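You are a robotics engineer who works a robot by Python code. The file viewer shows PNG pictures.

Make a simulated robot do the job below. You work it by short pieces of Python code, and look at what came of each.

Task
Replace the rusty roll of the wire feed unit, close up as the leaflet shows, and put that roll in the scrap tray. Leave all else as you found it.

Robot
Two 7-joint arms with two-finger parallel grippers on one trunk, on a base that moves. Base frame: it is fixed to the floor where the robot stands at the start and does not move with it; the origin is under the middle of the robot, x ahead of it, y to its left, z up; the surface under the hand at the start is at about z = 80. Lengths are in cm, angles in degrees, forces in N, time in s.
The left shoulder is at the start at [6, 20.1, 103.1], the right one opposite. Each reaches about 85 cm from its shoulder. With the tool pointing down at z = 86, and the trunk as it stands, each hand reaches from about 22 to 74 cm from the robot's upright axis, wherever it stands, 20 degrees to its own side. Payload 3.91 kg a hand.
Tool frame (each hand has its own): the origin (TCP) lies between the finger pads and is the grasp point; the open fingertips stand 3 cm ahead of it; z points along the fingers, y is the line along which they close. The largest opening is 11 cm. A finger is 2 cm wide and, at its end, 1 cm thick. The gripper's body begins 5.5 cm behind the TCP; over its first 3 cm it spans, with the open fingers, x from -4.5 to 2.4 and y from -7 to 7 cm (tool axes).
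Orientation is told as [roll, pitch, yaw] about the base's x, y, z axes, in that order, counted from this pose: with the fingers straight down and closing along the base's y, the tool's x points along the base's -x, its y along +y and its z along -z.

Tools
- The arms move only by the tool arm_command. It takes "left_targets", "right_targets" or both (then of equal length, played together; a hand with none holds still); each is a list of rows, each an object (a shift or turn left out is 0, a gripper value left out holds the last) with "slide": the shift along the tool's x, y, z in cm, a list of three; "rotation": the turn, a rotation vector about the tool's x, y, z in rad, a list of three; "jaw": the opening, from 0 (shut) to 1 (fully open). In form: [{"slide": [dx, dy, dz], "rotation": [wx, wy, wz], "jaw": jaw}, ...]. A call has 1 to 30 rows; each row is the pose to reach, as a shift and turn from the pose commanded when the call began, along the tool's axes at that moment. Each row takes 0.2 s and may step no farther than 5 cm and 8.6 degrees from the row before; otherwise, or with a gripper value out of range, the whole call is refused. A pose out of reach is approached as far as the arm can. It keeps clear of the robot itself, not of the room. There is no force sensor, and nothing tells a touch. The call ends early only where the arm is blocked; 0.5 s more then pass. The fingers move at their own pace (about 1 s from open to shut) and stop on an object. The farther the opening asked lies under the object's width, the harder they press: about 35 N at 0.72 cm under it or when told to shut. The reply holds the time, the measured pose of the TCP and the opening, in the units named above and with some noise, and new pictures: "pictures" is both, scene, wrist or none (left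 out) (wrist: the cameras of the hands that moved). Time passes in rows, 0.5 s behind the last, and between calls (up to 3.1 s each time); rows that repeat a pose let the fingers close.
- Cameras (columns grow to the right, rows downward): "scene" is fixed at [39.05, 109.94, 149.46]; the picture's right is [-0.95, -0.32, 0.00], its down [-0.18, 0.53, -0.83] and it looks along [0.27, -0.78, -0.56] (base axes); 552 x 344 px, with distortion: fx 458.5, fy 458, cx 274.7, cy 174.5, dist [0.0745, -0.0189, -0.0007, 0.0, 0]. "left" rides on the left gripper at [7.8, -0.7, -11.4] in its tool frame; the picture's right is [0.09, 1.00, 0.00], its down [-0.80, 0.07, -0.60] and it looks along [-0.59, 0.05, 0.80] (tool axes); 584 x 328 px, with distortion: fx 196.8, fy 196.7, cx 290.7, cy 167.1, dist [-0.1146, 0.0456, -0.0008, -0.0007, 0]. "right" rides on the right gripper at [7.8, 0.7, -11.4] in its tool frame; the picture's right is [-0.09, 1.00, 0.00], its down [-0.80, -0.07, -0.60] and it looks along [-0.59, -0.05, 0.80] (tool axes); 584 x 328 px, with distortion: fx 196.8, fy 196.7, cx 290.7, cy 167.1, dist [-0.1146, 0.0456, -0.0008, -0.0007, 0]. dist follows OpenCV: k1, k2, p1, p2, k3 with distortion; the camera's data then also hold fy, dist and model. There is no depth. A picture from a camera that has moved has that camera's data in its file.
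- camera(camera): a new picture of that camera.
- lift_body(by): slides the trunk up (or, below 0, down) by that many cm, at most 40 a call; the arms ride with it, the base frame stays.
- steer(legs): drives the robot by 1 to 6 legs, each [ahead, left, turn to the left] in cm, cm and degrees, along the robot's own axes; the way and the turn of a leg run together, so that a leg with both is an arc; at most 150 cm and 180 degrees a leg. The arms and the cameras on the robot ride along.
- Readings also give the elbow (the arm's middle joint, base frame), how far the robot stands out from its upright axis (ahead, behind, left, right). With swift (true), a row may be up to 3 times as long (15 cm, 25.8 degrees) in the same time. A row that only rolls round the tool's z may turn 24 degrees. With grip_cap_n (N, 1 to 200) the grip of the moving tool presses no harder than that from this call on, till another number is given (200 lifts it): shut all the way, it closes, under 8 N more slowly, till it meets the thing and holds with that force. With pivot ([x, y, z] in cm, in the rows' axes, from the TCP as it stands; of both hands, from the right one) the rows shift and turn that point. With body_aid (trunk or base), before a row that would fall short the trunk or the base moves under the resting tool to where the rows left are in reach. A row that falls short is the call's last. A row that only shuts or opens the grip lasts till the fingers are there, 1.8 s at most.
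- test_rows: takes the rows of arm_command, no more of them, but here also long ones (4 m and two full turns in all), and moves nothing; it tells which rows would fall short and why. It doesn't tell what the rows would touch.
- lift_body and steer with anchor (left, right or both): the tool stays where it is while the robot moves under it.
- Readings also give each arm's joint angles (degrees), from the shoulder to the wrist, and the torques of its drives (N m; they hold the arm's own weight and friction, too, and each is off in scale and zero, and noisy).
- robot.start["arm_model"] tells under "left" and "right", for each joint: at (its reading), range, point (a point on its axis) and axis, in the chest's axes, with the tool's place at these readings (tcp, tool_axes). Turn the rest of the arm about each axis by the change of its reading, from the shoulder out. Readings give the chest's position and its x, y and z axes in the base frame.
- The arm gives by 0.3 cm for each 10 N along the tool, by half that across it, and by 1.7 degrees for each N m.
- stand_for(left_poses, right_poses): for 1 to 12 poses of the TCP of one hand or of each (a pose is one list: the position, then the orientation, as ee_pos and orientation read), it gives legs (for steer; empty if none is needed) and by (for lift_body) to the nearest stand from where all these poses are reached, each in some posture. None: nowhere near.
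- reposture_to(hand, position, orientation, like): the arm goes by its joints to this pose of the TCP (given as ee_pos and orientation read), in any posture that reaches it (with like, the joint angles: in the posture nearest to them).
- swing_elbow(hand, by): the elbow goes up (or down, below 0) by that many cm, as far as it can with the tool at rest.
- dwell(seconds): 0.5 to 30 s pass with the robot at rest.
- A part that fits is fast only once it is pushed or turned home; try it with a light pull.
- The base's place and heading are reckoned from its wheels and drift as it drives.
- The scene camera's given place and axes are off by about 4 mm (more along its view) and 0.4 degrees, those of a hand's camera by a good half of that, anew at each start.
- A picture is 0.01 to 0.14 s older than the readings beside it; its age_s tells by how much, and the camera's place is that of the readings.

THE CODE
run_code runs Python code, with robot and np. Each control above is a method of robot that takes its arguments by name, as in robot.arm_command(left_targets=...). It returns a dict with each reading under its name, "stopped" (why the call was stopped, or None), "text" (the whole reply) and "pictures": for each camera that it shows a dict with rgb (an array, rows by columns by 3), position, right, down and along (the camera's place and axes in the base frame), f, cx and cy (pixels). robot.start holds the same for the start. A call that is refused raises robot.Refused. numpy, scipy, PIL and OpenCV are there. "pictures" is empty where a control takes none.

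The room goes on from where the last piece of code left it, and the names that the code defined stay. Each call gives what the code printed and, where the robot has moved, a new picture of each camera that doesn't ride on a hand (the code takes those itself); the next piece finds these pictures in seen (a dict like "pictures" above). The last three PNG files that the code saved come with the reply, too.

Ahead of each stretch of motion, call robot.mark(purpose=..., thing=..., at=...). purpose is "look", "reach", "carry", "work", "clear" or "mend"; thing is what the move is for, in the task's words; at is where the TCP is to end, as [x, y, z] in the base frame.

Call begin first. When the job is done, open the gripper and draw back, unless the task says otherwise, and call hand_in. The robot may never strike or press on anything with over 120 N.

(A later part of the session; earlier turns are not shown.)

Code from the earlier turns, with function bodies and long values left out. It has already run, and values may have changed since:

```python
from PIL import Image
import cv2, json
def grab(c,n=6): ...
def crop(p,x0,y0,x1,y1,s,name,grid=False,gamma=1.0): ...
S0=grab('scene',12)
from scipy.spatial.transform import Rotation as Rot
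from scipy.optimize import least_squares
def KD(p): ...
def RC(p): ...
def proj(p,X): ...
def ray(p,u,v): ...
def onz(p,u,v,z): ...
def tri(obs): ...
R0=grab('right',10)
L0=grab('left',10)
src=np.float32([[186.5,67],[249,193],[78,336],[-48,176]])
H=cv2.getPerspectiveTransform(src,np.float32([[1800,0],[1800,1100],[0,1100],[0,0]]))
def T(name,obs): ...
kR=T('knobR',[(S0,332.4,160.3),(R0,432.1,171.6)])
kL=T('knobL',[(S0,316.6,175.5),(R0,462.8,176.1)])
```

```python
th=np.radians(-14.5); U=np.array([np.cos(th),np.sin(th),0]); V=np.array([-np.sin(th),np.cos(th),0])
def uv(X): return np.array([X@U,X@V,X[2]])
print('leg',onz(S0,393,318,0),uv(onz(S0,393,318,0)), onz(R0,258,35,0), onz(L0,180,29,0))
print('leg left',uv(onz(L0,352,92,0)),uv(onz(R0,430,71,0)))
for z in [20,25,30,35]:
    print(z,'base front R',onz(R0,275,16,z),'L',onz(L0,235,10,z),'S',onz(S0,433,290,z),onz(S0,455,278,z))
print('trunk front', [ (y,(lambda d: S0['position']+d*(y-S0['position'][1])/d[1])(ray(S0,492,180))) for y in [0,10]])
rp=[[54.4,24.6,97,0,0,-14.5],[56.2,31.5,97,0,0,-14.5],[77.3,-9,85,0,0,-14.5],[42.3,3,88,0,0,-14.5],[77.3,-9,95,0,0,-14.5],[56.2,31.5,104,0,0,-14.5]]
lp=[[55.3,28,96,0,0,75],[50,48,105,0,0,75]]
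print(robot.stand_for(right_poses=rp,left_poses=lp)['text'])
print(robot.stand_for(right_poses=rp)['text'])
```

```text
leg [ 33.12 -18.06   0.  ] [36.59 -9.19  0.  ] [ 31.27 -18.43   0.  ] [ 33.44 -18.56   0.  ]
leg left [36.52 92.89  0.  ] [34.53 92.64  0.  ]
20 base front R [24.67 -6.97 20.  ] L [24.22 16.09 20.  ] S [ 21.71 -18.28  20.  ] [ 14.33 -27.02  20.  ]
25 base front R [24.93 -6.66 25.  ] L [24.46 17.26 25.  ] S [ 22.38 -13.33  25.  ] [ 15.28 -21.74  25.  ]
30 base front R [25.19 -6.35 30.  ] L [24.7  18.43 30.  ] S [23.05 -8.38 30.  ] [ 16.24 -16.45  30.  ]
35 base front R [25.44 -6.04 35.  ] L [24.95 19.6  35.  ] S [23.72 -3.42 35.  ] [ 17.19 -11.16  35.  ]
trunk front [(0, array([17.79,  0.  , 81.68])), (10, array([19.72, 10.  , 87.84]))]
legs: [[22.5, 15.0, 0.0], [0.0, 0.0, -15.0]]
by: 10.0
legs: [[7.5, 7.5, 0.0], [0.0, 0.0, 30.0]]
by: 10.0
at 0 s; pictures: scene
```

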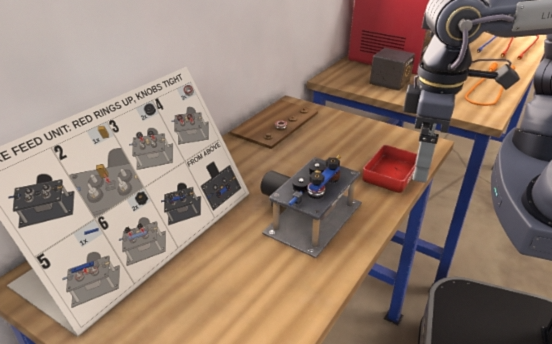

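```python
AM=robot.start['arm_model']
def fk(h,q):
    m=AM[h]; R=np.eye(3); t=np.zeros(3); pts=[]
    for i in range(7):
        a=np.array(m['axis'][i]);a/=np.linalg.norm(a); p=np.array(m['point'][i])
        pts.append(R@p+t)
        Ri=Rot.from_rotvec(a*np.radians(q[i]-m['at'][i])).as_matrix()
        t=t+R@(p-Ri@p); R=R@Ri
    return R@np.array(m['tcp'])+t, R@np.array(m['tool_axes']).T, pts
R00=np.diag([-1.,1,-1])
def Rori(o): return Rot.from_euler('xyz',o,degrees=True).as_matrix()@R00
def ori(R): return Rot.from_matrix(R@R00.T).as_euler('xyz',degrees=True)
def ik(h,pos,o,base,q0):
    bx,by,hd,cz=base; Rb=Rot.from_euler('z',hd,degrees=True).as_matrix()
    pc=Rb.T@(np.array(pos)-[bx,by,cz]); Rt=Rb.T@Rori(o); rg=np.array(AM[h]['range'])
    def f(q):
        p,R,_=fk(h,q); return np.r_[p-pc,30*Rot.from_matrix(R@Rt.T).as_rotvec(),0.001*(q-q0)]
    s=least_squares(f,q0,bounds=(rg[:,0],rg[:,1])); return s.x,np.linalg.norm(s.fun[:6])
qR=np.array(AM['right']['at']);qL=np.array(AM['left']['at'])
for (u,v,hd,cz) in [(6,20,-14.5,113),(8,22,-14.5,113),(9,25,-14.5,113),(8,22,0,113),(8,22,-14.5,108)]:
    b=u*U+v*V; base=(b[0],b[1],hd,cz); print('base',np.round(base,1))
    for p in rp:
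        q,e=ik('right',p[:3],p[3:],base,qR); print('  R',p[:3],q.round(0),round(e,2))
    for p in [[55.3,28,96,0,0,75],[55.3,28,96,0,0,-104],[56.2,31.5,97,0,0,-14.5]]:
        q,e=ik('left',p[:3],p[3:],base,qL); print('  L',p[:3],q.round(0),round(e,2))
```

```text
base [ 10.8  17.9 -14.5 113. ]
  R [54.4, 24.6, 97] [-49.  64.  -4.  76. -12.  56.  55.] 0.0
  R [56.2, 31.5, 97] [-53.  74.  -2.  58. -11.  65.  58.] 0.0
  R [77.3, -9, 85] [ -7.  98.  -4.   2. -16.  81.  10.] 1.28
  R [42.3, 3, 88] [-35.  51. -15. 122. -22.  18.  46.] 0.0
  R [77.3, -9, 95] [-10.  90.  -4.   2. -15.  90.  10.] 0.96
  R [56.2, 31.5, 104] [-54.  69.  -2.  55. -10.  73.  57.] 0.0
  L [55.3, 28, 96] [-32.  37. -40. 115.   5.  35.  84.] 0.0
  L [55.3, 28, 96] [ 11.  31.  14. 115. -42.  43. -55.] 0.0
  L [56.2, 31.5, 97] [ -1.  27.  -7. 114. -27.  40.  16.] 0.0
base [ 13.3  19.3 -14.5 113. ]
  R [54.4, 24.6, 97] [-50.  60.  -4.  83. -13.  52.  56.] 0.0
  R [56.2, 31.5, 97] [-53.  69.  -3.  68. -11.  60.  59.] 0.0
  R [77.3, -9, 85] [ -6.  91.  -5.  17. -15.  75.  10.] 0.0
  R [42.3, 3, 88] [-35.  49. -17. 127. -22.  14.  45.] 0.0
  R [77.3, -9, 95] [ -9.  81.  -5.  21. -15.  82.  11.] 0.0
  R [56.2, 31.5, 104] [-55.  63.  -2.  64. -11.  69.  59.] 0.0
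  L [55.3, 28, 96] [-38.  37. -42. 119.   7.  33.  85.] 0.0
  L [55.3, 28, 96] [  8.  30.  14. 119. -43.  42. -50.] 0.0
  L [56.2, 31.5, 97] [ -4.  26.  -7. 119. -28.  38.  21.] 0.0
base [ 15.   22.  -14.5 113. ]
  R [54.4, 24.6, 97] [-49.  56.  -5.  91. -13.  49.  56.] 0.0
  R [56.2, 31.5, 97] [-53.  64.  -3.  77. -12.  56.  59.] 0.0
  R [77.3, -9, 85] [ -4.  85.  -5.  29. -16.  69.  10.] 0.0
  R [42.3, 3, 88] [-33.  47. -20. 131. -24.  11.  42.] 0.0
  R [77.3, -9, 95] [ -7.  75.  -5.  32. -16.  76.  10.] 0.0
  R [56.2, 31.5, 104] [-54.  58.  -2.  73. -11.  65.  58.] 0.0
  L [55.3, 28, 96] [-44.  38. -43. 121.  10.  32.  88.] 0.0
  L [55.3, 28, 96] [  3.  31.  14. 121. -44.  41. -43.] 0.0
  L [56.2, 31.5, 97] [ -9.  26.  -7. 121. -29.  37.  27.] 0.0
base [ 13.3  19.3   0.  113. ]
  R [54.4, 24.6, 97] [-43.  51. -10.  95. -12.  46.  60.] 0.0
  R [56.2, 31.5, 97] [-46.  60.  -8.  81. -10.  53.  63.] 0.0
  R [77.3, -9, 85] [  7.  71.  -7.  49. -15.  58.  13.] 0.0
  R [42.3, 3, 88] [-29.  45. -26. 137. -19.   5.  42.] 0.0
  R [77.3, -9, 95] [  3.  61.  -8.  51. -14.  67.  13.] 0.0
  R [56.2, 31.5, 104] [-47.  54.  -7.  78. -10.  63.  62.] 0.0
  L [55.3, 28, 96] [-43.  45. -32. 108.   5.  38.  88.] 0.0
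  L [55.3, 28, 96] [ -4.  41.  18. 108. -44.  48. -51.] 0.0
  L [56.2, 31.5, 97] [-15.  37.  -2. 108. -27.  43.  20.] 0.0
base [ 13.3  19.3 -14.5 108. ]
  R [54.4, 24.6, 97] [-50.  55.  -3.  82. -12.  59.  56.] 0.0
  R [56.2, 31.5, 97] [-54.  65.  -2.  66. -11.  66.  59.] 0.0
  R [77.3, -9, 85] [ -8.  85.  -5.  21. -15.  77.  11.] 0.0
  R [42.3, 3, 88] [-35.  39. -14. 128. -24.  24.  46.] 0.0
  R [77.3, -9, 95] [-10.  78.  -5.  17. -15.  88.  10.] 0.0
  R [56.2, 31.5, 104] [-55.  61.  -2.  60. -10.  76.  58.] 0.0
  L [55.3, 28, 96] [-30.  24. -27. 118. -13.  43. 104.] 0.0
  L [55.3, 28, 96] [  6.  23.  16. 118. -35.  49. -56.] 0.0
  L [56.2, 31.5, 97] [ -3.  19.  -1. 117. -27.  48.  20.] 0.0
at 0 s; pictures: none, as the robot has not moved
```

```python
for base in [(10.5,18,0,103),(11,20,0,103),(11,20,0,108)]:
    print('base',base)
    for p in rp+[[44,17,84,0,0,-14.5],[53,12,84,0,0,-14.5]]:
        q,e=ik('right',p[:3],p[3:],base,qR); pts=fk('right',q)[2]; print('  R',p[:3],q.round(0),round(e,2),'elbow',(pts[3]+[base[0],base[1],base[3]]).round(0))
    for p in [[55.3,28,96,0,0,-104],[40,56,106,0,0,-104]]:
        q,e=ik('left',p[:3],p[3:],base,qL); print('  L',p[:3],q.round(0),round(e,2))
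for y in [0,8,14]:
    print(y,[ (lambda d: S0['position']+d*(y-S0['position'][1])/d[1])(ray(S0,u,v)).round(1) for u,v in [(515,130),(492,180),(497,208),(520,252)]])
crop(S0,440,100,552,344,4,'a.png',10,0.7)
```

```text
base (10.5, 18, 0, 103)
  R [54.4, 24.6, 97] [-43.  46.  -8.  83. -11.  65.  58.] 0.0 elbow [ 34.   5. 131.]
  R [56.2, 31.5, 97] [-46.  56.  -6.  67. -10.  71.  61.] 0.0 elbow [ 36.  10. 128.]
  R [77.3, -9, 85] [  3.  67.  -7.  39. -14.  73.  13.] 0.0 elbow [ 48.  -8. 115.]
  R [42.3, 3, 88] [-30.  23. -18. 131. -23.  34.  48.] 0.0 elbow [ 28.  -7. 134.]
  R [77.3, -9, 95] [  0.  62.  -7.  32. -14.  86.  12.] 0.0 elbow [ 46.  -8. 118.]
  R [56.2, 31.5, 104] [-47.  53.  -6.  60. -10.  82.  60.] 0.0 elbow [ 35.   9. 129.]
  R [44, 17, 84] [-45.  45. -14. 118. -13.  31.  61.] 0.0 elbow [ 33.   5. 131.]
  R [53, 12, 84] [-30.  46. -13. 106. -16.  37.  49.] 0.0 elbow [ 37.   1. 129.]
  L [55.3, 28, 96] [ -4.  32.  21.  99. -33.  64. -62.] 0.0
  L [40, 56, 106] [   4.  -10.  -14.  109.  -22.   75. -117.] 0.0
base (11, 20, 0, 103)
  R [54.4, 24.6, 97] [-42.  43.  -8.  87. -12.  63.  57.] 0.0 elbow [ 34.   6. 132.]
  R [56.2, 31.5, 97] [-45.  53.  -7.  72. -10.  69.  60.] 0.0 elbow [ 36.  11. 129.]
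  R [77.3, -9, 85] [  5.  66.  -7.  40. -14.  72.  11.] 0.0 elbow [ 48.  -7. 115.]
  R [42.3, 3, 88] [-28.  21. -19. 133. -24.  33.  45.] 0.0 elbow [ 28.  -6. 135.]
  R [77.3, -9, 95] [  2.  61.  -7.  33. -14.  85.  10.] 0.0 elbow [ 46.  -7. 118.]
  R [56.2, 31.5, 104] [-47.  50.  -6.  65. -10.  80.  60.] 0.0 elbow [ 35.  10. 130.]
  R [44, 17, 84] [-44.  43. -15. 121. -14.  29.  60.] 0.0 elbow [ 33.   6. 132.]
  R [53, 12, 84] [-29.  44. -13. 108. -17.  36.  47.] 0.0 elbow [ 38.   2. 130.]
  L [55.3, 28, 96] [ -7.  34.  21.  99. -33.  64. -59.] 0.0
  L [40, 56, 106] [   1.  -11.  -13.  112.  -23.   76. -113.] 0.0
base (11, 20, 0, 108)
  R [54.4, 24.6, 97] [-41.  47.  -9.  90. -12.  55.  57.] 0.0 elbow [ 35.   7. 135.]
  R [56.2, 31.5, 97] [-44.  57.  -7.  76. -11.  62.  60.] 0.0 elbow [ 37.  12. 132.]
  R [77.3, -9, 85] [  6.  70.  -7.  40. -14.  67.  11.] 0.0 elbow [ 49.  -7. 117.]
  R [42.3, 3, 88] [-27.  32. -22. 134. -25.  21.  45.] 0.0 elbow [ 33.  -3. 138.]
  R [77.3, -9, 95] [  3.  63.  -7.  38. -14.  78.  11.] 0.0 elbow [ 47.  -7. 122.]
  R [56.2, 31.5, 104] [-46.  52.  -7.  70. -10.  72.  60.] 0.0 elbow [ 35.  10. 134.]
  R [44, 17, 84] [-43.  52. -17. 120. -12.  20.  58.] 0.0 elbow [ 36.  10. 134.]
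  R [53, 12, 84] [-27.  52. -14. 108. -17.  29.  48.] 0.0 elbow [ 40.   4. 132.]
  L [55.3, 28, 96] [ -5.  38.  20. 102. -38.  57. -56.] 0.0
  L [40, 56, 106] [   6.   -8.  -13.  118.  -23.   65. -114.] 0.0
0 [array([16.5,  0. , 96.3]), array([17.8,  0. , 81.7]), array([14.6,  0. , 73.4]), array([ 5.8,  0. , 60.5])]
8 [array([ 18.1,   8. , 100.2]), array([19.3,  8. , 86.6]), array([16.4,  8. , 79. ]), array([ 8.2,  8. , 66.9])]
14 [array([ 19.4,  14. , 103.1]), array([20.5, 14. , 90.3]), array([17.7, 14. , 83.1]), array([10. , 14. , 71.8])]
at 0 s; pictures: a.png
```

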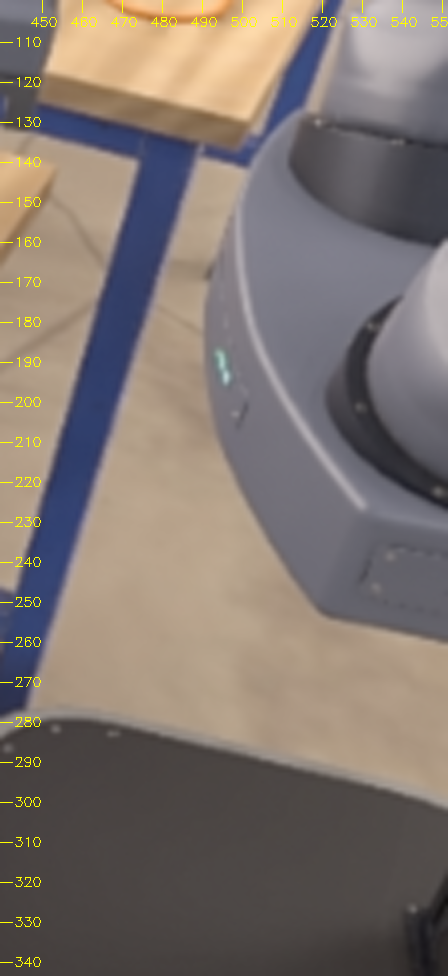

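```python
robot.mark(purpose='reach',thing='knobs of the wire feed unit',at=[48.2,18.2,111.9])
r=robot.steer(legs=[[10.5,19.5,0]]); print(r['text'])
R1=grab('right',8); L1=grab('left',6); S1=grab('scene',4)
crop(R1,0,0,584,328,3,'a.png',20)
crop(L1,0,0,584,328,2,'b.png',20)
```

```text
t: 2.0
left_ee_pos: [47.43, 60.32, 111.16]
left_orientation: [-0.1, 0.1, 0.1]
left_grip_width: 10.99
left_joint angles: [13.3, 1.9, -3.9, 87.8, -19.0, 84.6, -16.4]
left_joint torques: [-1.95, -10.08, 2.14, -5.17, -0.03, 0.03, 0.01]
left_elbow: [17.51, 51.41, 134.93]
right_ee_pos: [48.06, 18.33, 112.02]
right_orientation: [-0.1, 0.1, 0.1]
right_grip_width: 11.01
right_joint angles: [-44.6, 21.9, -4.3, 87.2, -13.6, 84.5, 43.4]
right_joint torques: [-3.77, -9.92, 1.46, -5.39, 0.04, 0.16, 0.1]
right_elbow: [25.35, -3.01, 135.59]
trunk travel left (down, up): [-47.5, 11.5]
robot x, y, heading: [10.66, 19.27, 0.2]
stands out: [43.0, 28.7, 47.8, 29.8]
chest position: [10.61, 19.63, 103.1]
chest axes: [[1.0, 0.0012, -0.0015], [-0.0012, 1.0, -0.001], [0.0015, 0.001, 1.0]]
at 2 s; pictures: scene, a.png, b.png
```

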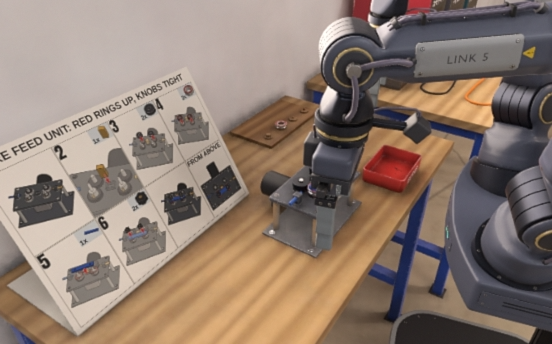

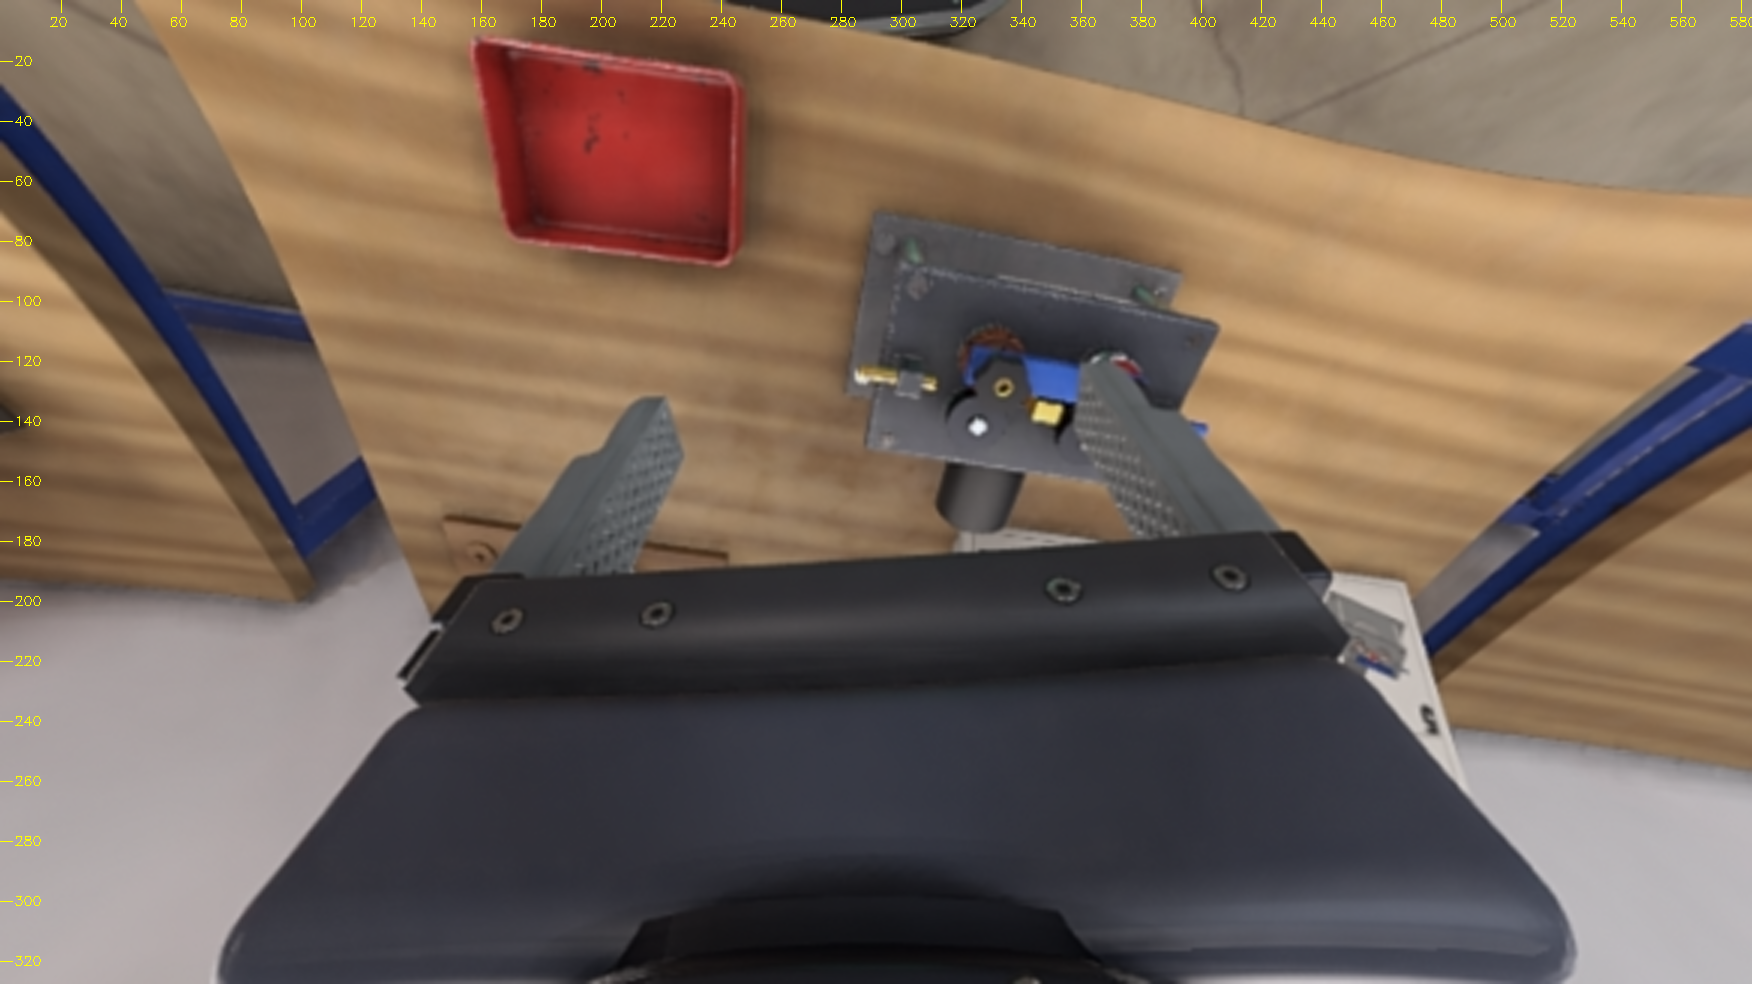

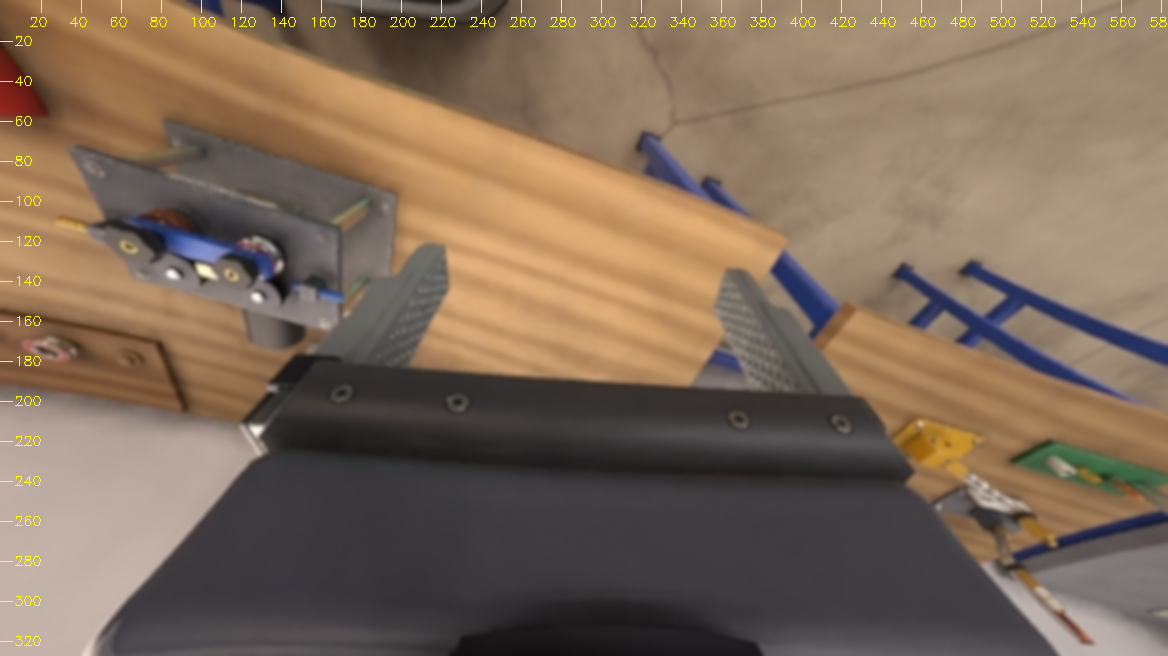

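```python
crop(R1,295,100,395,160,14,'a.png',5,0.7)
crop(L1,40,95,160,165,12,'b.png',5,0.7)
crop(L1,0,155,100,210,12,'c.png',5,0.9)
print(R1['position'],L1['position'])
```

```text
[ 40.41  18.98 123.28] [ 39.6   59.84 122.48]
at 2 s; pictures: a.png, b.png, c.png
```

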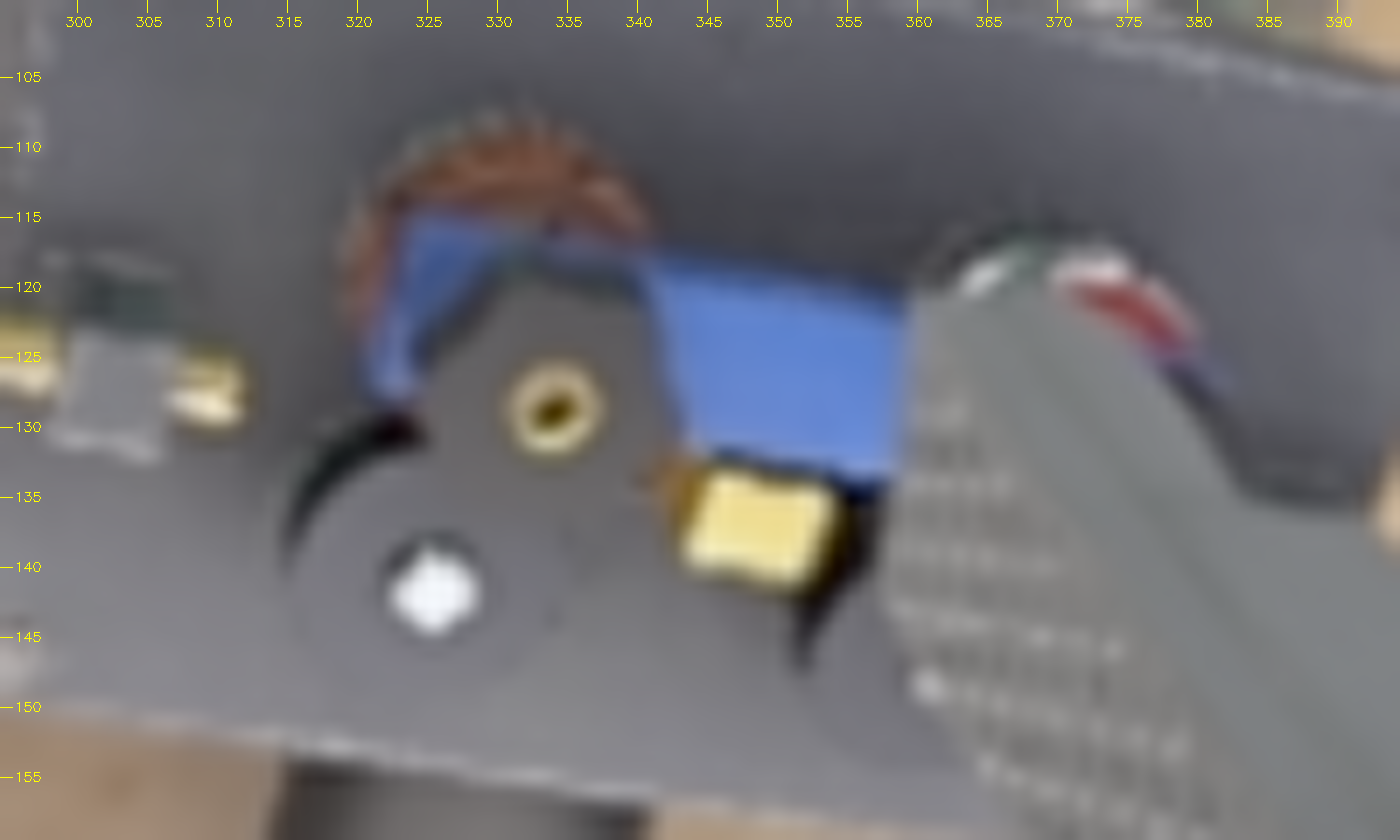

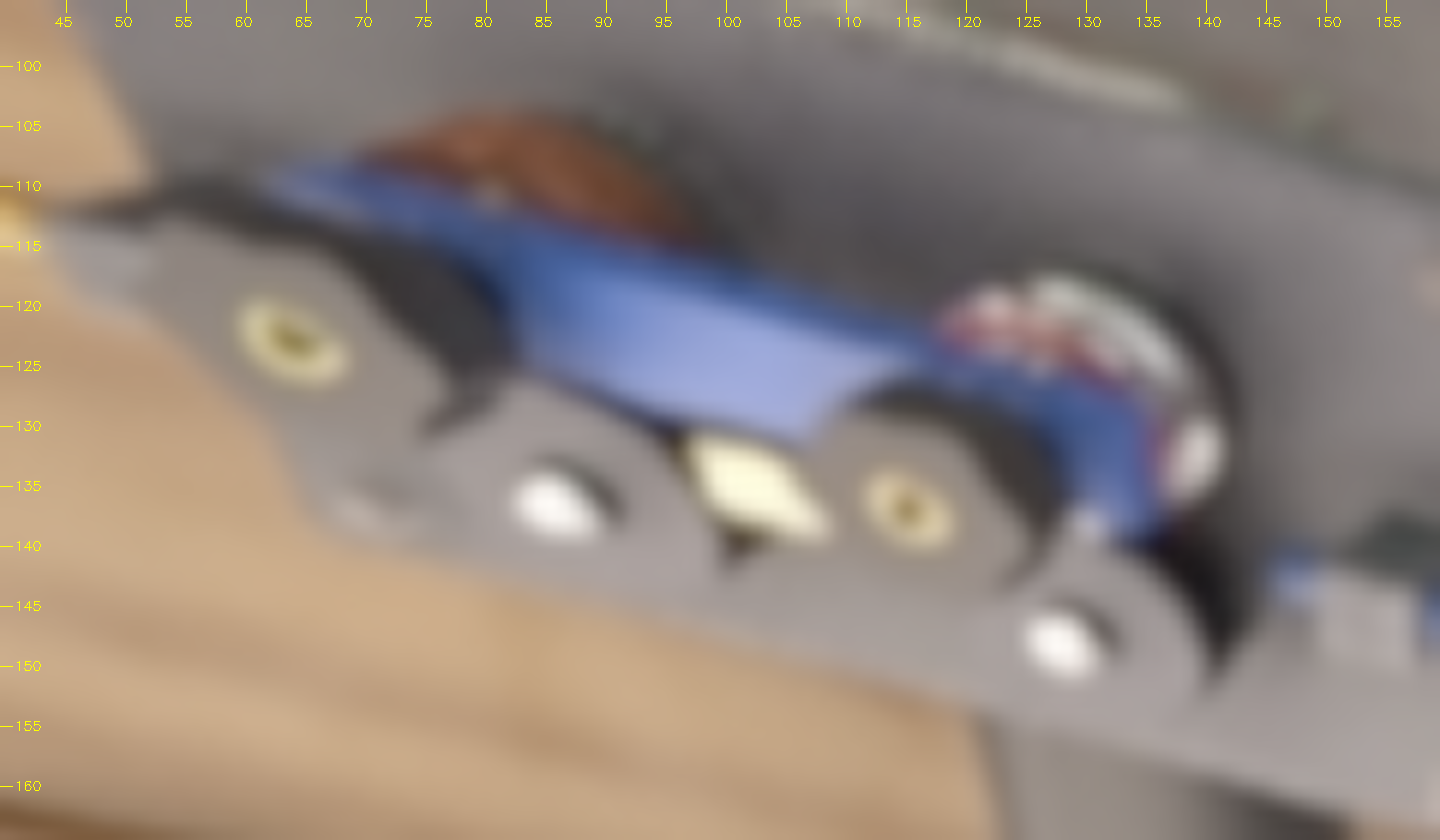

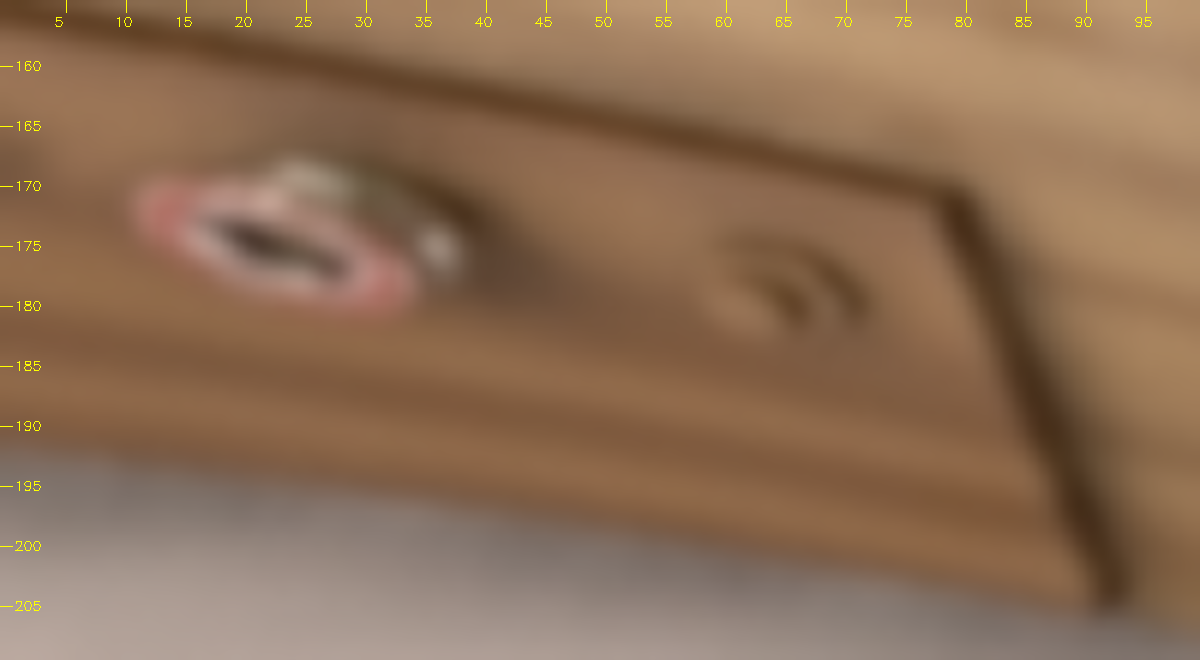

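```python
kR1=T('knobR',[(R1,334.0,128.7),(L1,64.0,123.0)])
T('knobR RR',[(R1,334.0,128.7),(R0,432.1,171.6)])
T('knobR RS',[(R1,334.0,128.7),(S0,332.4,160.3)])
T('knobL',[(L1,115.2,137.0),(R0,462.8,176.1),(S0,316.6,175.5)])
T('pinR',[(R1,325.4,141.8),(L1,85.8,136.6),(S0,316.5,164.3)])
T('guide',[(R1,348.7,137.2),(L1,102.3,135.2),(S0,317.3,171),(R0,437.5,175.8)])
T('bar corner',[(R1,323.3,115.3),(L1,61,109.5),(R0,421.5,160.5)])
T('new roll',[(L1,22.5,175.2),(S0,280.6,122.7)])
def top(p,c,z,half=4,s=100,gamma=0.7,ang=0):
    # view from above: up = +x (turned by ang), left = +y
    n=int(2*half*s); g=(np.arange(n)+0.5)/s-half
    A,B=np.meshgrid(-g,-g)  # A: left, B: ahead
    ca,sa=np.cos(np.radians(ang)),np.sin(np.radians(ang))
    X=np.stack([c[0]+B*ca-A*sa,c[1]+B*sa+A*ca,np.full(A.shape,z)],-1).reshape(-1,3)
    q=proj(p,X).reshape(n,n,2).astype(np.float32)
    im=cv2.remap(np.asarray(p['rgb'],np.float32),q[...,0],q[...,1],cv2.INTER_CUBIC)
    im=(255*(np.clip(im,0,255)/255)**gamma).astype(np.uint8)
    return im
def ticks(im,half,s,step=1):
    n=im.shape[0]
    for k in np.arange(-int(half),int(half)+0.01,step):
        X=int(round((half+k)*s))
        cv2.line(im,(X,0),(X,10),(255,255,0),1);cv2.line(im,(0,X),(10,X),(255,255,0),1)
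    cv2.drawMarker(im,(n//2,n//2),(0,255,0),cv2.MARKER_CROSS,14,1)
    return im
def save(ims,name,rows=1):
    k=len(ims)//rows
    Image.fromarray(np.vstack([np.hstack(ims[i*k:(i+1)*k]) for i in range(rows)])).save(name)
save([ticks(top(p,k,95.0,2.5,80),2.5,80) for k in [kR,kL] for p in [S0,R0,R1,L1]],'a.png',2)
```

```text
knobR [54.55 24.65 94.52] [array([0.04, 0.45]), array([-0.09, -0.46])]
knobR RR [54.23 24.51 95.08] [array([-0.1 ,  0.21]), array([ 0.1 , -0.17])]
knobR RS [54.36 24.55 94.96] [array([-0.04,  0.63]), array([0.37, 0.25])]
knobL [56.27 31.72 94.91] [array([-1.64,  0.02]), array([0.26, 0.24]), array([-0.33,  1.01])]
pinR [58.17 23.65 92.34] [array([0.22, 0.84]), array([-1.92, -0.25]), array([-0.06,  1.09])]
guide [57.07 27.67 93.23] [array([0.86, 0.8 ]), array([-2.7, -0.3]), array([-0.35,  1.28]), array([-0.38, -0.15])]
bar corner [53.1  23.27 92.64] [array([0.61, 1.45]), array([-0.93, -0.81]), array([-0.32, -0.67])]
new roll [77.08 -8.03 84.02] [array([-1.99,  0.62]), array([-0.07,  0.91])]
at 2 s; pictures: a.png
```

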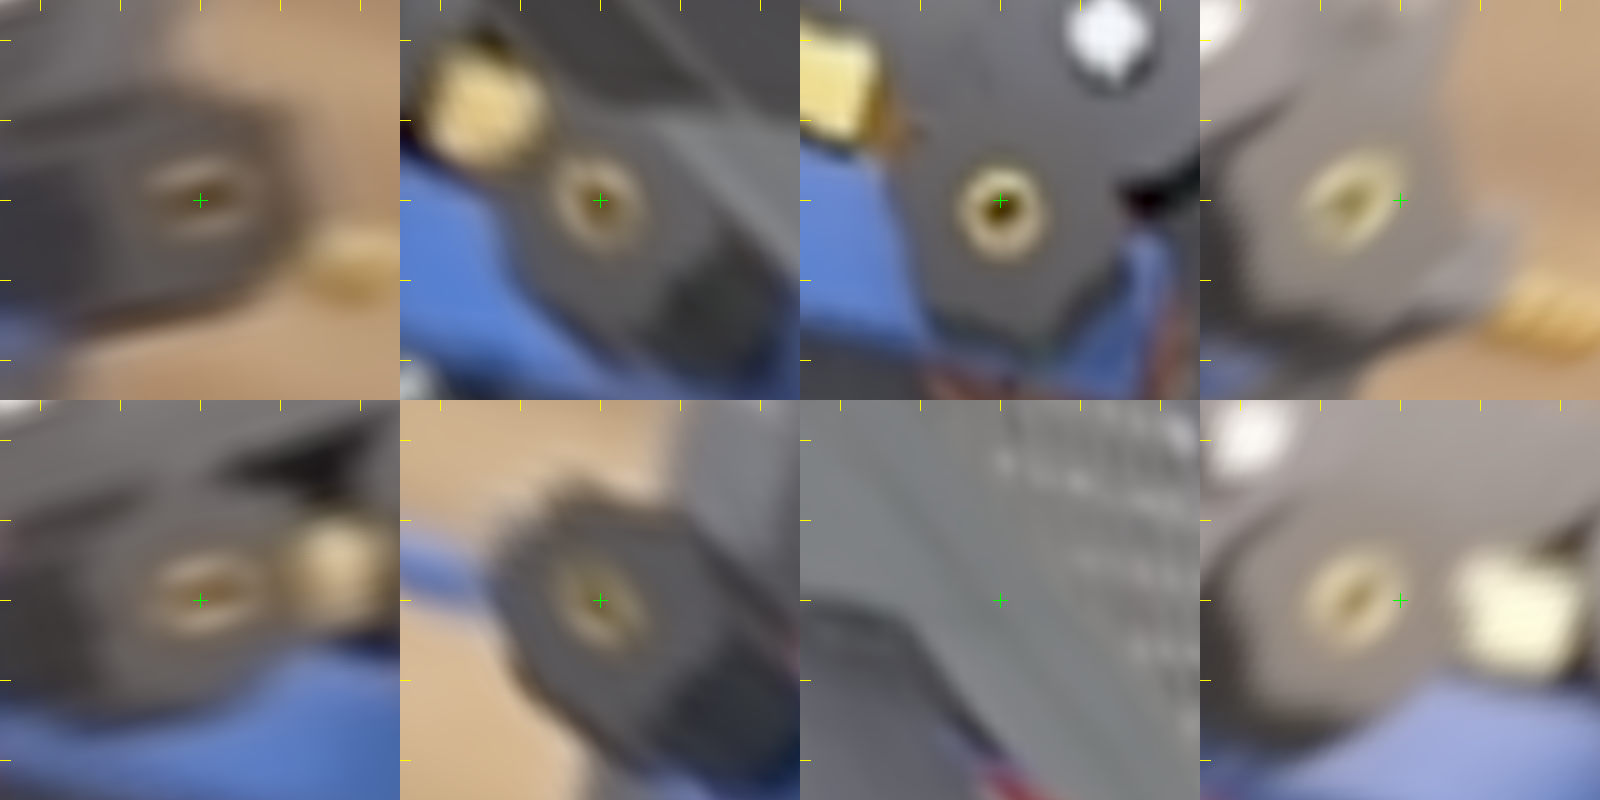

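```python
def meas(n=8):
    rs=[robot.camera(camera='right') for i in range(n)]
    return rs
rs=meas(2); print(rs[0].keys()); print(rs[0]['text'])
rs=meas(20)
for k in ['right_ee_pos','right_orientation','left_ee_pos','left_orientation','right_joint torques','right_joint angles']:
    if k in rs[0]:
        a=np.array([r[k] for r in rs]); print(k,a.mean(0),a.std(0))
a=np.array([r['pictures']['right']['position'] for r in rs]); print(a.mean(0),a.std(0))
a=np.array([r['pictures']['right']['along'] for r in rs]); print(a.mean(0)*100,a.std(0)*100)
print(robot.test_rows(right_targets=[{'slide':[0.5*i,0,0.5*i],'rotation':[0,0,0.4*i]} for i in range(1,4)])['text'])
```

```text
dict_keys(['stopped', 'text', 'taken', 'pictures'])
taken
[ 40.41  18.98 123.28] [0. 0. 0.]
[ 58.97  -5.36 -80.58] [0. 0. 0.]
every row is in reach
at 2 s; pictures: scene
```

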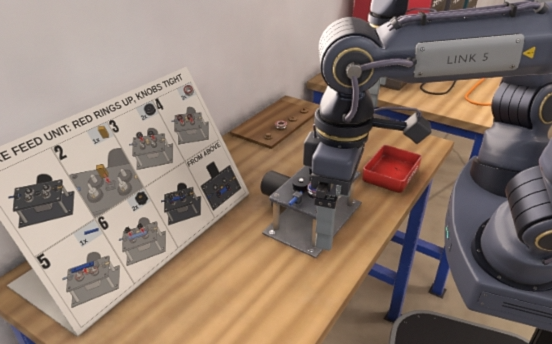

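```python
cmd={'right':[np.array([48.1,18.28,112.0]),Rori([0,0.05,0.1]),0.1],'left':[np.array([47.4,60.3,111.25]),Rori([0,0.05,0.1]),0.1]}
jawc={'right':1.0,'left':1.0}
LOG=[]
def rows_for(h,path):
    # path: list of (pos, yaw or [r,p,y], jaw)
    p0,R0_,_=cmd[h]; rows=[]
    for p,o,j in path:
        Rt=Rori([0,0,o] if np.isscalar(o) else o)
        row={'slide':[float(x) for x in R0_.T@(np.array(p,float)-p0)],'rotation':[float(x) for x in Rot.from_matrix(R0_.T@Rt).as_rotvec()]}
        if j is not None: row['jaw']=float(np.clip(j,0,1))
        rows.append(row)
    return rows
def seg(p0,y0,p1,y1,j=None,step=4.0,ystep=22.0,n=None,ease=False):
    p0=np.array(p0,float);p1=np.array(p1,float)
    if n is None: n=int(max(1,np.ceil(np.linalg.norm(p1-p0)/step-1e-6),np.ceil(abs(y1-y0)/ystep-1e-6)))
    return [(p0+(p1-p0)*t,y0+(y1-y0)*t,j) for t in np.arange(1,n+1)/n]
def via(h,pts,**kw):
    p,y=cmd[h][0],cmd[h][2]; out=[]
    for w in pts:
        k=dict(kw); k.update(w[3] if len(w)>3 else {})
        out+=seg(p,y,w[0],w[1],w[2],**k); p,y=np.array(w[0],float),w[1]
    return out
def run(right=None,left=None,quiet=False,**kw):
    paths={h:p for h,p in (('right',right),('left',left)) if p}
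    n=max(len(p) for p in paths.values())
    args={}
    for h in paths:
        paths[h]=paths[h]+[paths[h][-1]]*(n-len(paths[h])); args[h+'_targets']=rows_for(h,paths[h])
    r=robot.arm_command(**args,**kw)
    for h,p in paths.items():
        o=p[-1][1]; o3=[0,0,o] if np.isscalar(o) else o
        cmd[h]=[np.array(p[-1][0],float),Rori(o3),o3[2]]
        d=np.array(r[h+'_ee_pos'])-cmd[h][0]; do=np.degrees(Rot.from_matrix(Rori(r[h+'_orientation'])@cmd[h][1].T).as_rotvec())
        LOG.append((h,cmd[h][0].copy(),o3,r))
        if not quiet: print(h,'t',r['t'],'cmd',cmd[h][0],round(o3[2],1),'err',d,do.round(1),'w',r[h+'_grip_width'],'q',r[h+'_joint angles'],'tq',r[h+'_joint torques'])
    if r['stopped']: print('STOPPED',r['stopped']); print(r['text'])
    return r
VIEWS={}
def look(name,h='right',n=6):
    p=grab(h,n); p['cmd']=(cmd[h][0].copy(),cmd[h][1].copy(),cmd[h][2]) if h!='scene' else None
    p['hand']=h; VIEWS[name]=p; return p
R1['cmd']=tuple(cmd['right']);L1['cmd']=tuple(cmd['left']);VIEWS['R1']=R1;VIEWS['L1']=L1
kR=np.array([54.35,24.55,94.95])
robot.mark(purpose='reach',thing='right knob',at=[54.35,24.55,96.7])
r=run(right=via('right',[([54.35,24.55,104.5],-44.5,0.7)],step=3.5),left=via('left',[([39,62,111.25],0,None)],n=4))
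R2=look('R2'); crop(R2,200,40,400,200,8,'a.png',10,0.7)
```

```text
Traceback (most recent call last):
  File "code12", line 46, in <module>
    r=run(right=via('right',[([54.35,24.55,104.5],-44.5,0.7)],step=3.5),left=via('left',[([39,62,111.25],0,None)],n=4))
  File "code12", line 30, in run
    r=robot.arm_command(**args,**kw)
Refused: row 1 steps farther than a row can; nothing moved
at 2 s; pictures: scene
```

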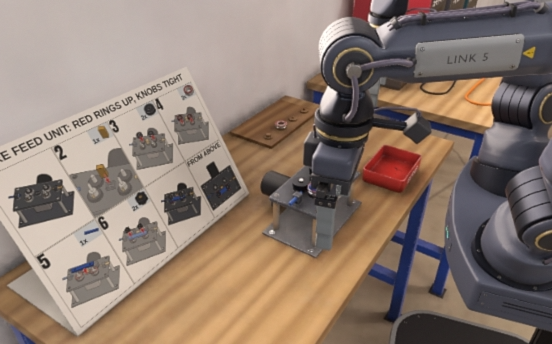

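```python
r=run(right=via('right',[([54.35,24.55,104.5],-44.5,0.7)],step=3.5,ystep=8.4),left=via('left',[([39,62,111.25],0,None)],n=6))
R2=look('R2'); crop(R2,200,40,400,200,8,'a.png',10,0.7)
```

```text
right t 4.5 cmd [ 54.35  24.55 104.5 ] -44.5 err [-0.12 -0.05  0.22] [-0.1  0.1 -0.3] w 7.68 q [-47.6, 39.1, -12.8, 78.6, -8.2, 75.5, 84.4] tq [-4.06, -13.12, 0.8, -5.68, 0.08, 0.18, 0.04]
left t 4.5 cmd [ 39.    62.   111.25] 0.0 err [-0.2  -0.12  0.12] [-0.1  0.1  0.1] w 10.99 q [16.4, -10.9, -7.8, 98.2, -19.8, 84.4, -23.6] tq [-0.94, -5.05, 2.17, -5.41, -0.01, 0.06, 0.04]
at 5 s; pictures: scene, a.png
```

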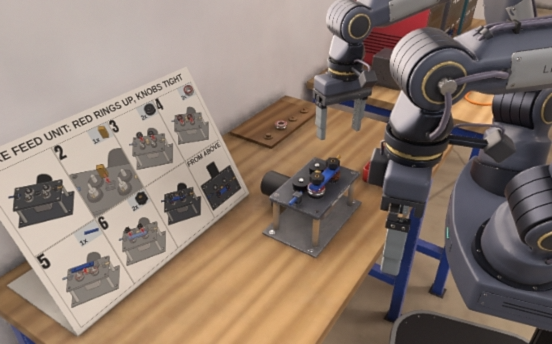

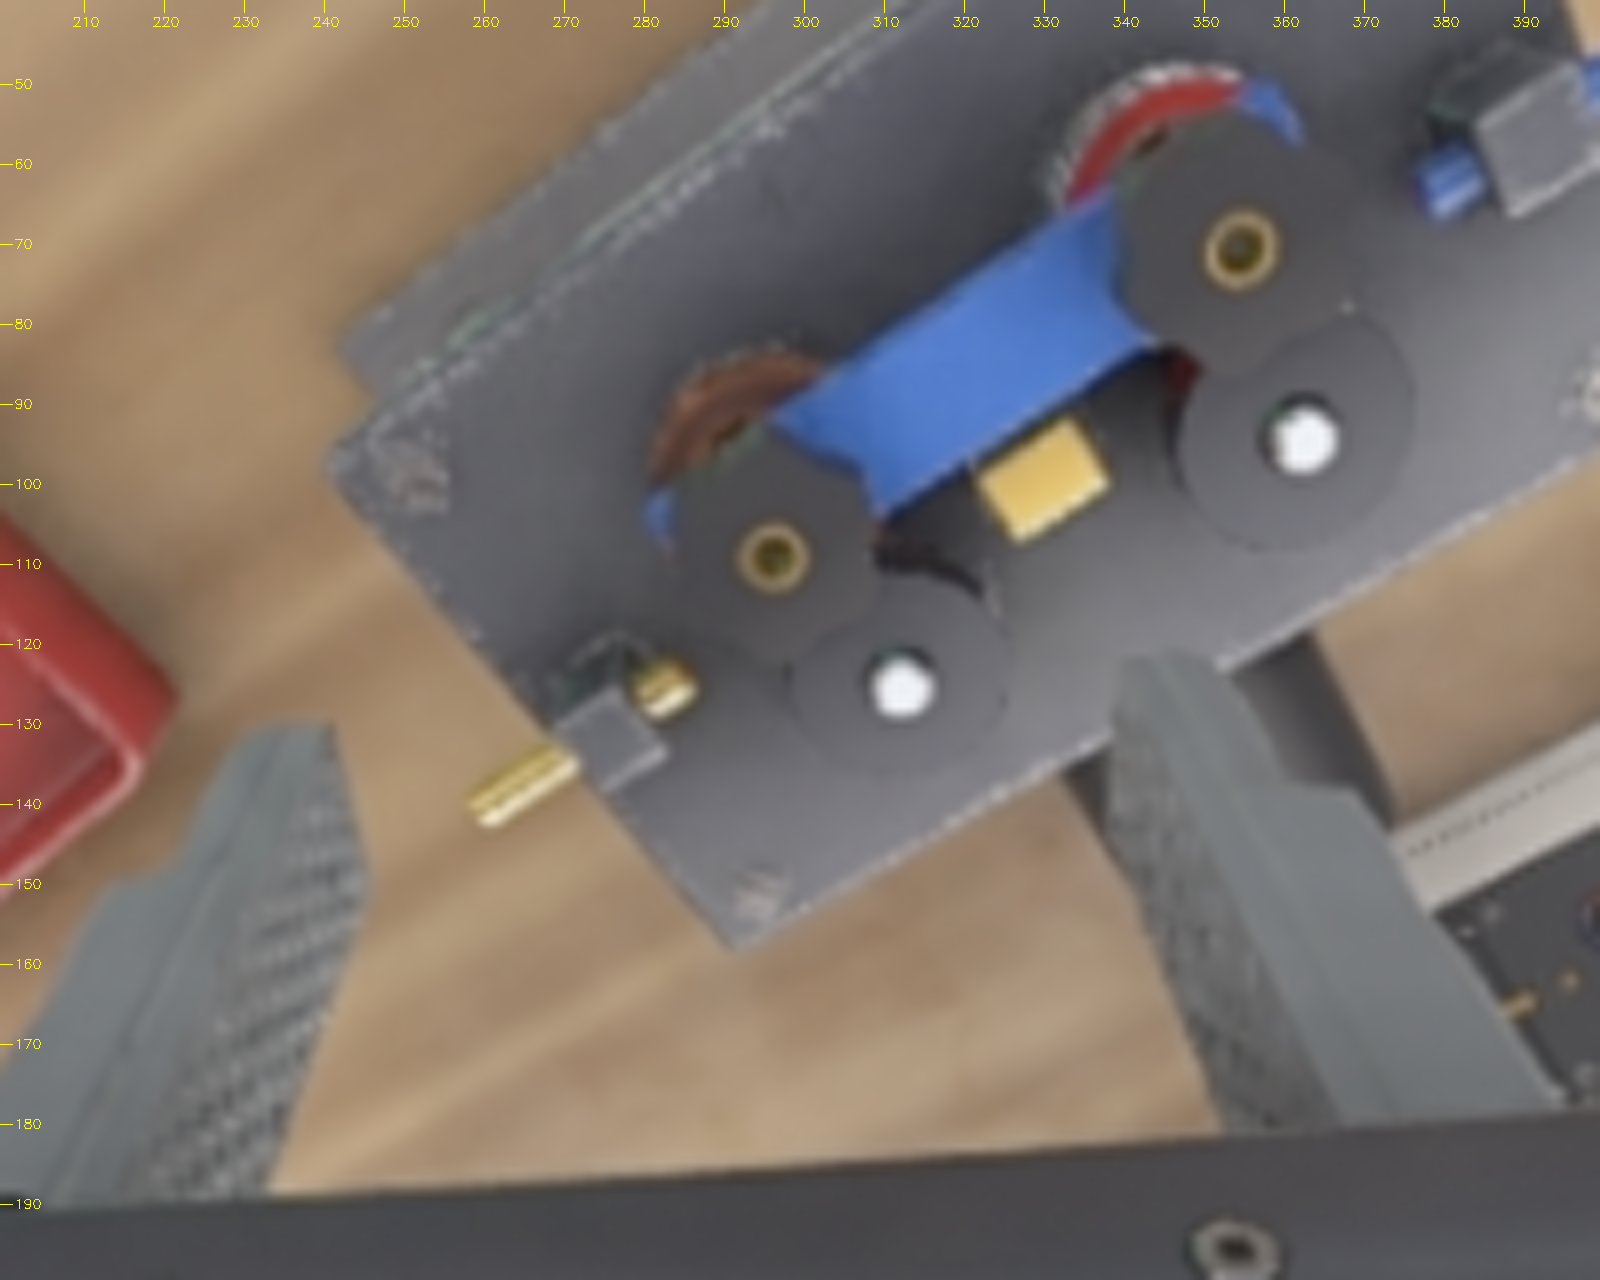

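```python
S2=grab('scene',6); L2=look('L2','left')
T('kR',[(R2,296.2,109.1),(R1,334.0,128.7),(R0,432.1,171.6)]); print(onz(R2,296.2,109.1,94.95),onz(R2,354.6,70.6,94.95))
r=run(right=via('right',[([54.35,24.55,100.5],-104.5,0.45)],ystep=8.4))
R3=look('R3'); crop(R3,200,0,400,200,7,'a.png',10,0.7)
S3=grab('scene',6); crop(S3,280,110,380,210,10,'b.png',10,0.7)
```

```text
kR [54.51 24.8  94.61] [array([-0.63,  1.07]), array([1.1 , 0.43]), array([-0.35, -0.61])]
[54.4  25.03 94.95] [56.18 31.87 94.95]
right t 6.6 cmd [ 54.35  24.55 100.5 ] -104.5 err [ 0.02 -0.11 -0.09] [-0.3  0.3 -0.5] w 4.98 q [-55.0, 43.5, -26.9, 82.9, 1.4, 68.4, 137.4] tq [-4.86, -13.47, -0.47, -5.27, 0.08, 0.03, 0.12]
at 7 s; pictures: scene, a.png, b.png
```

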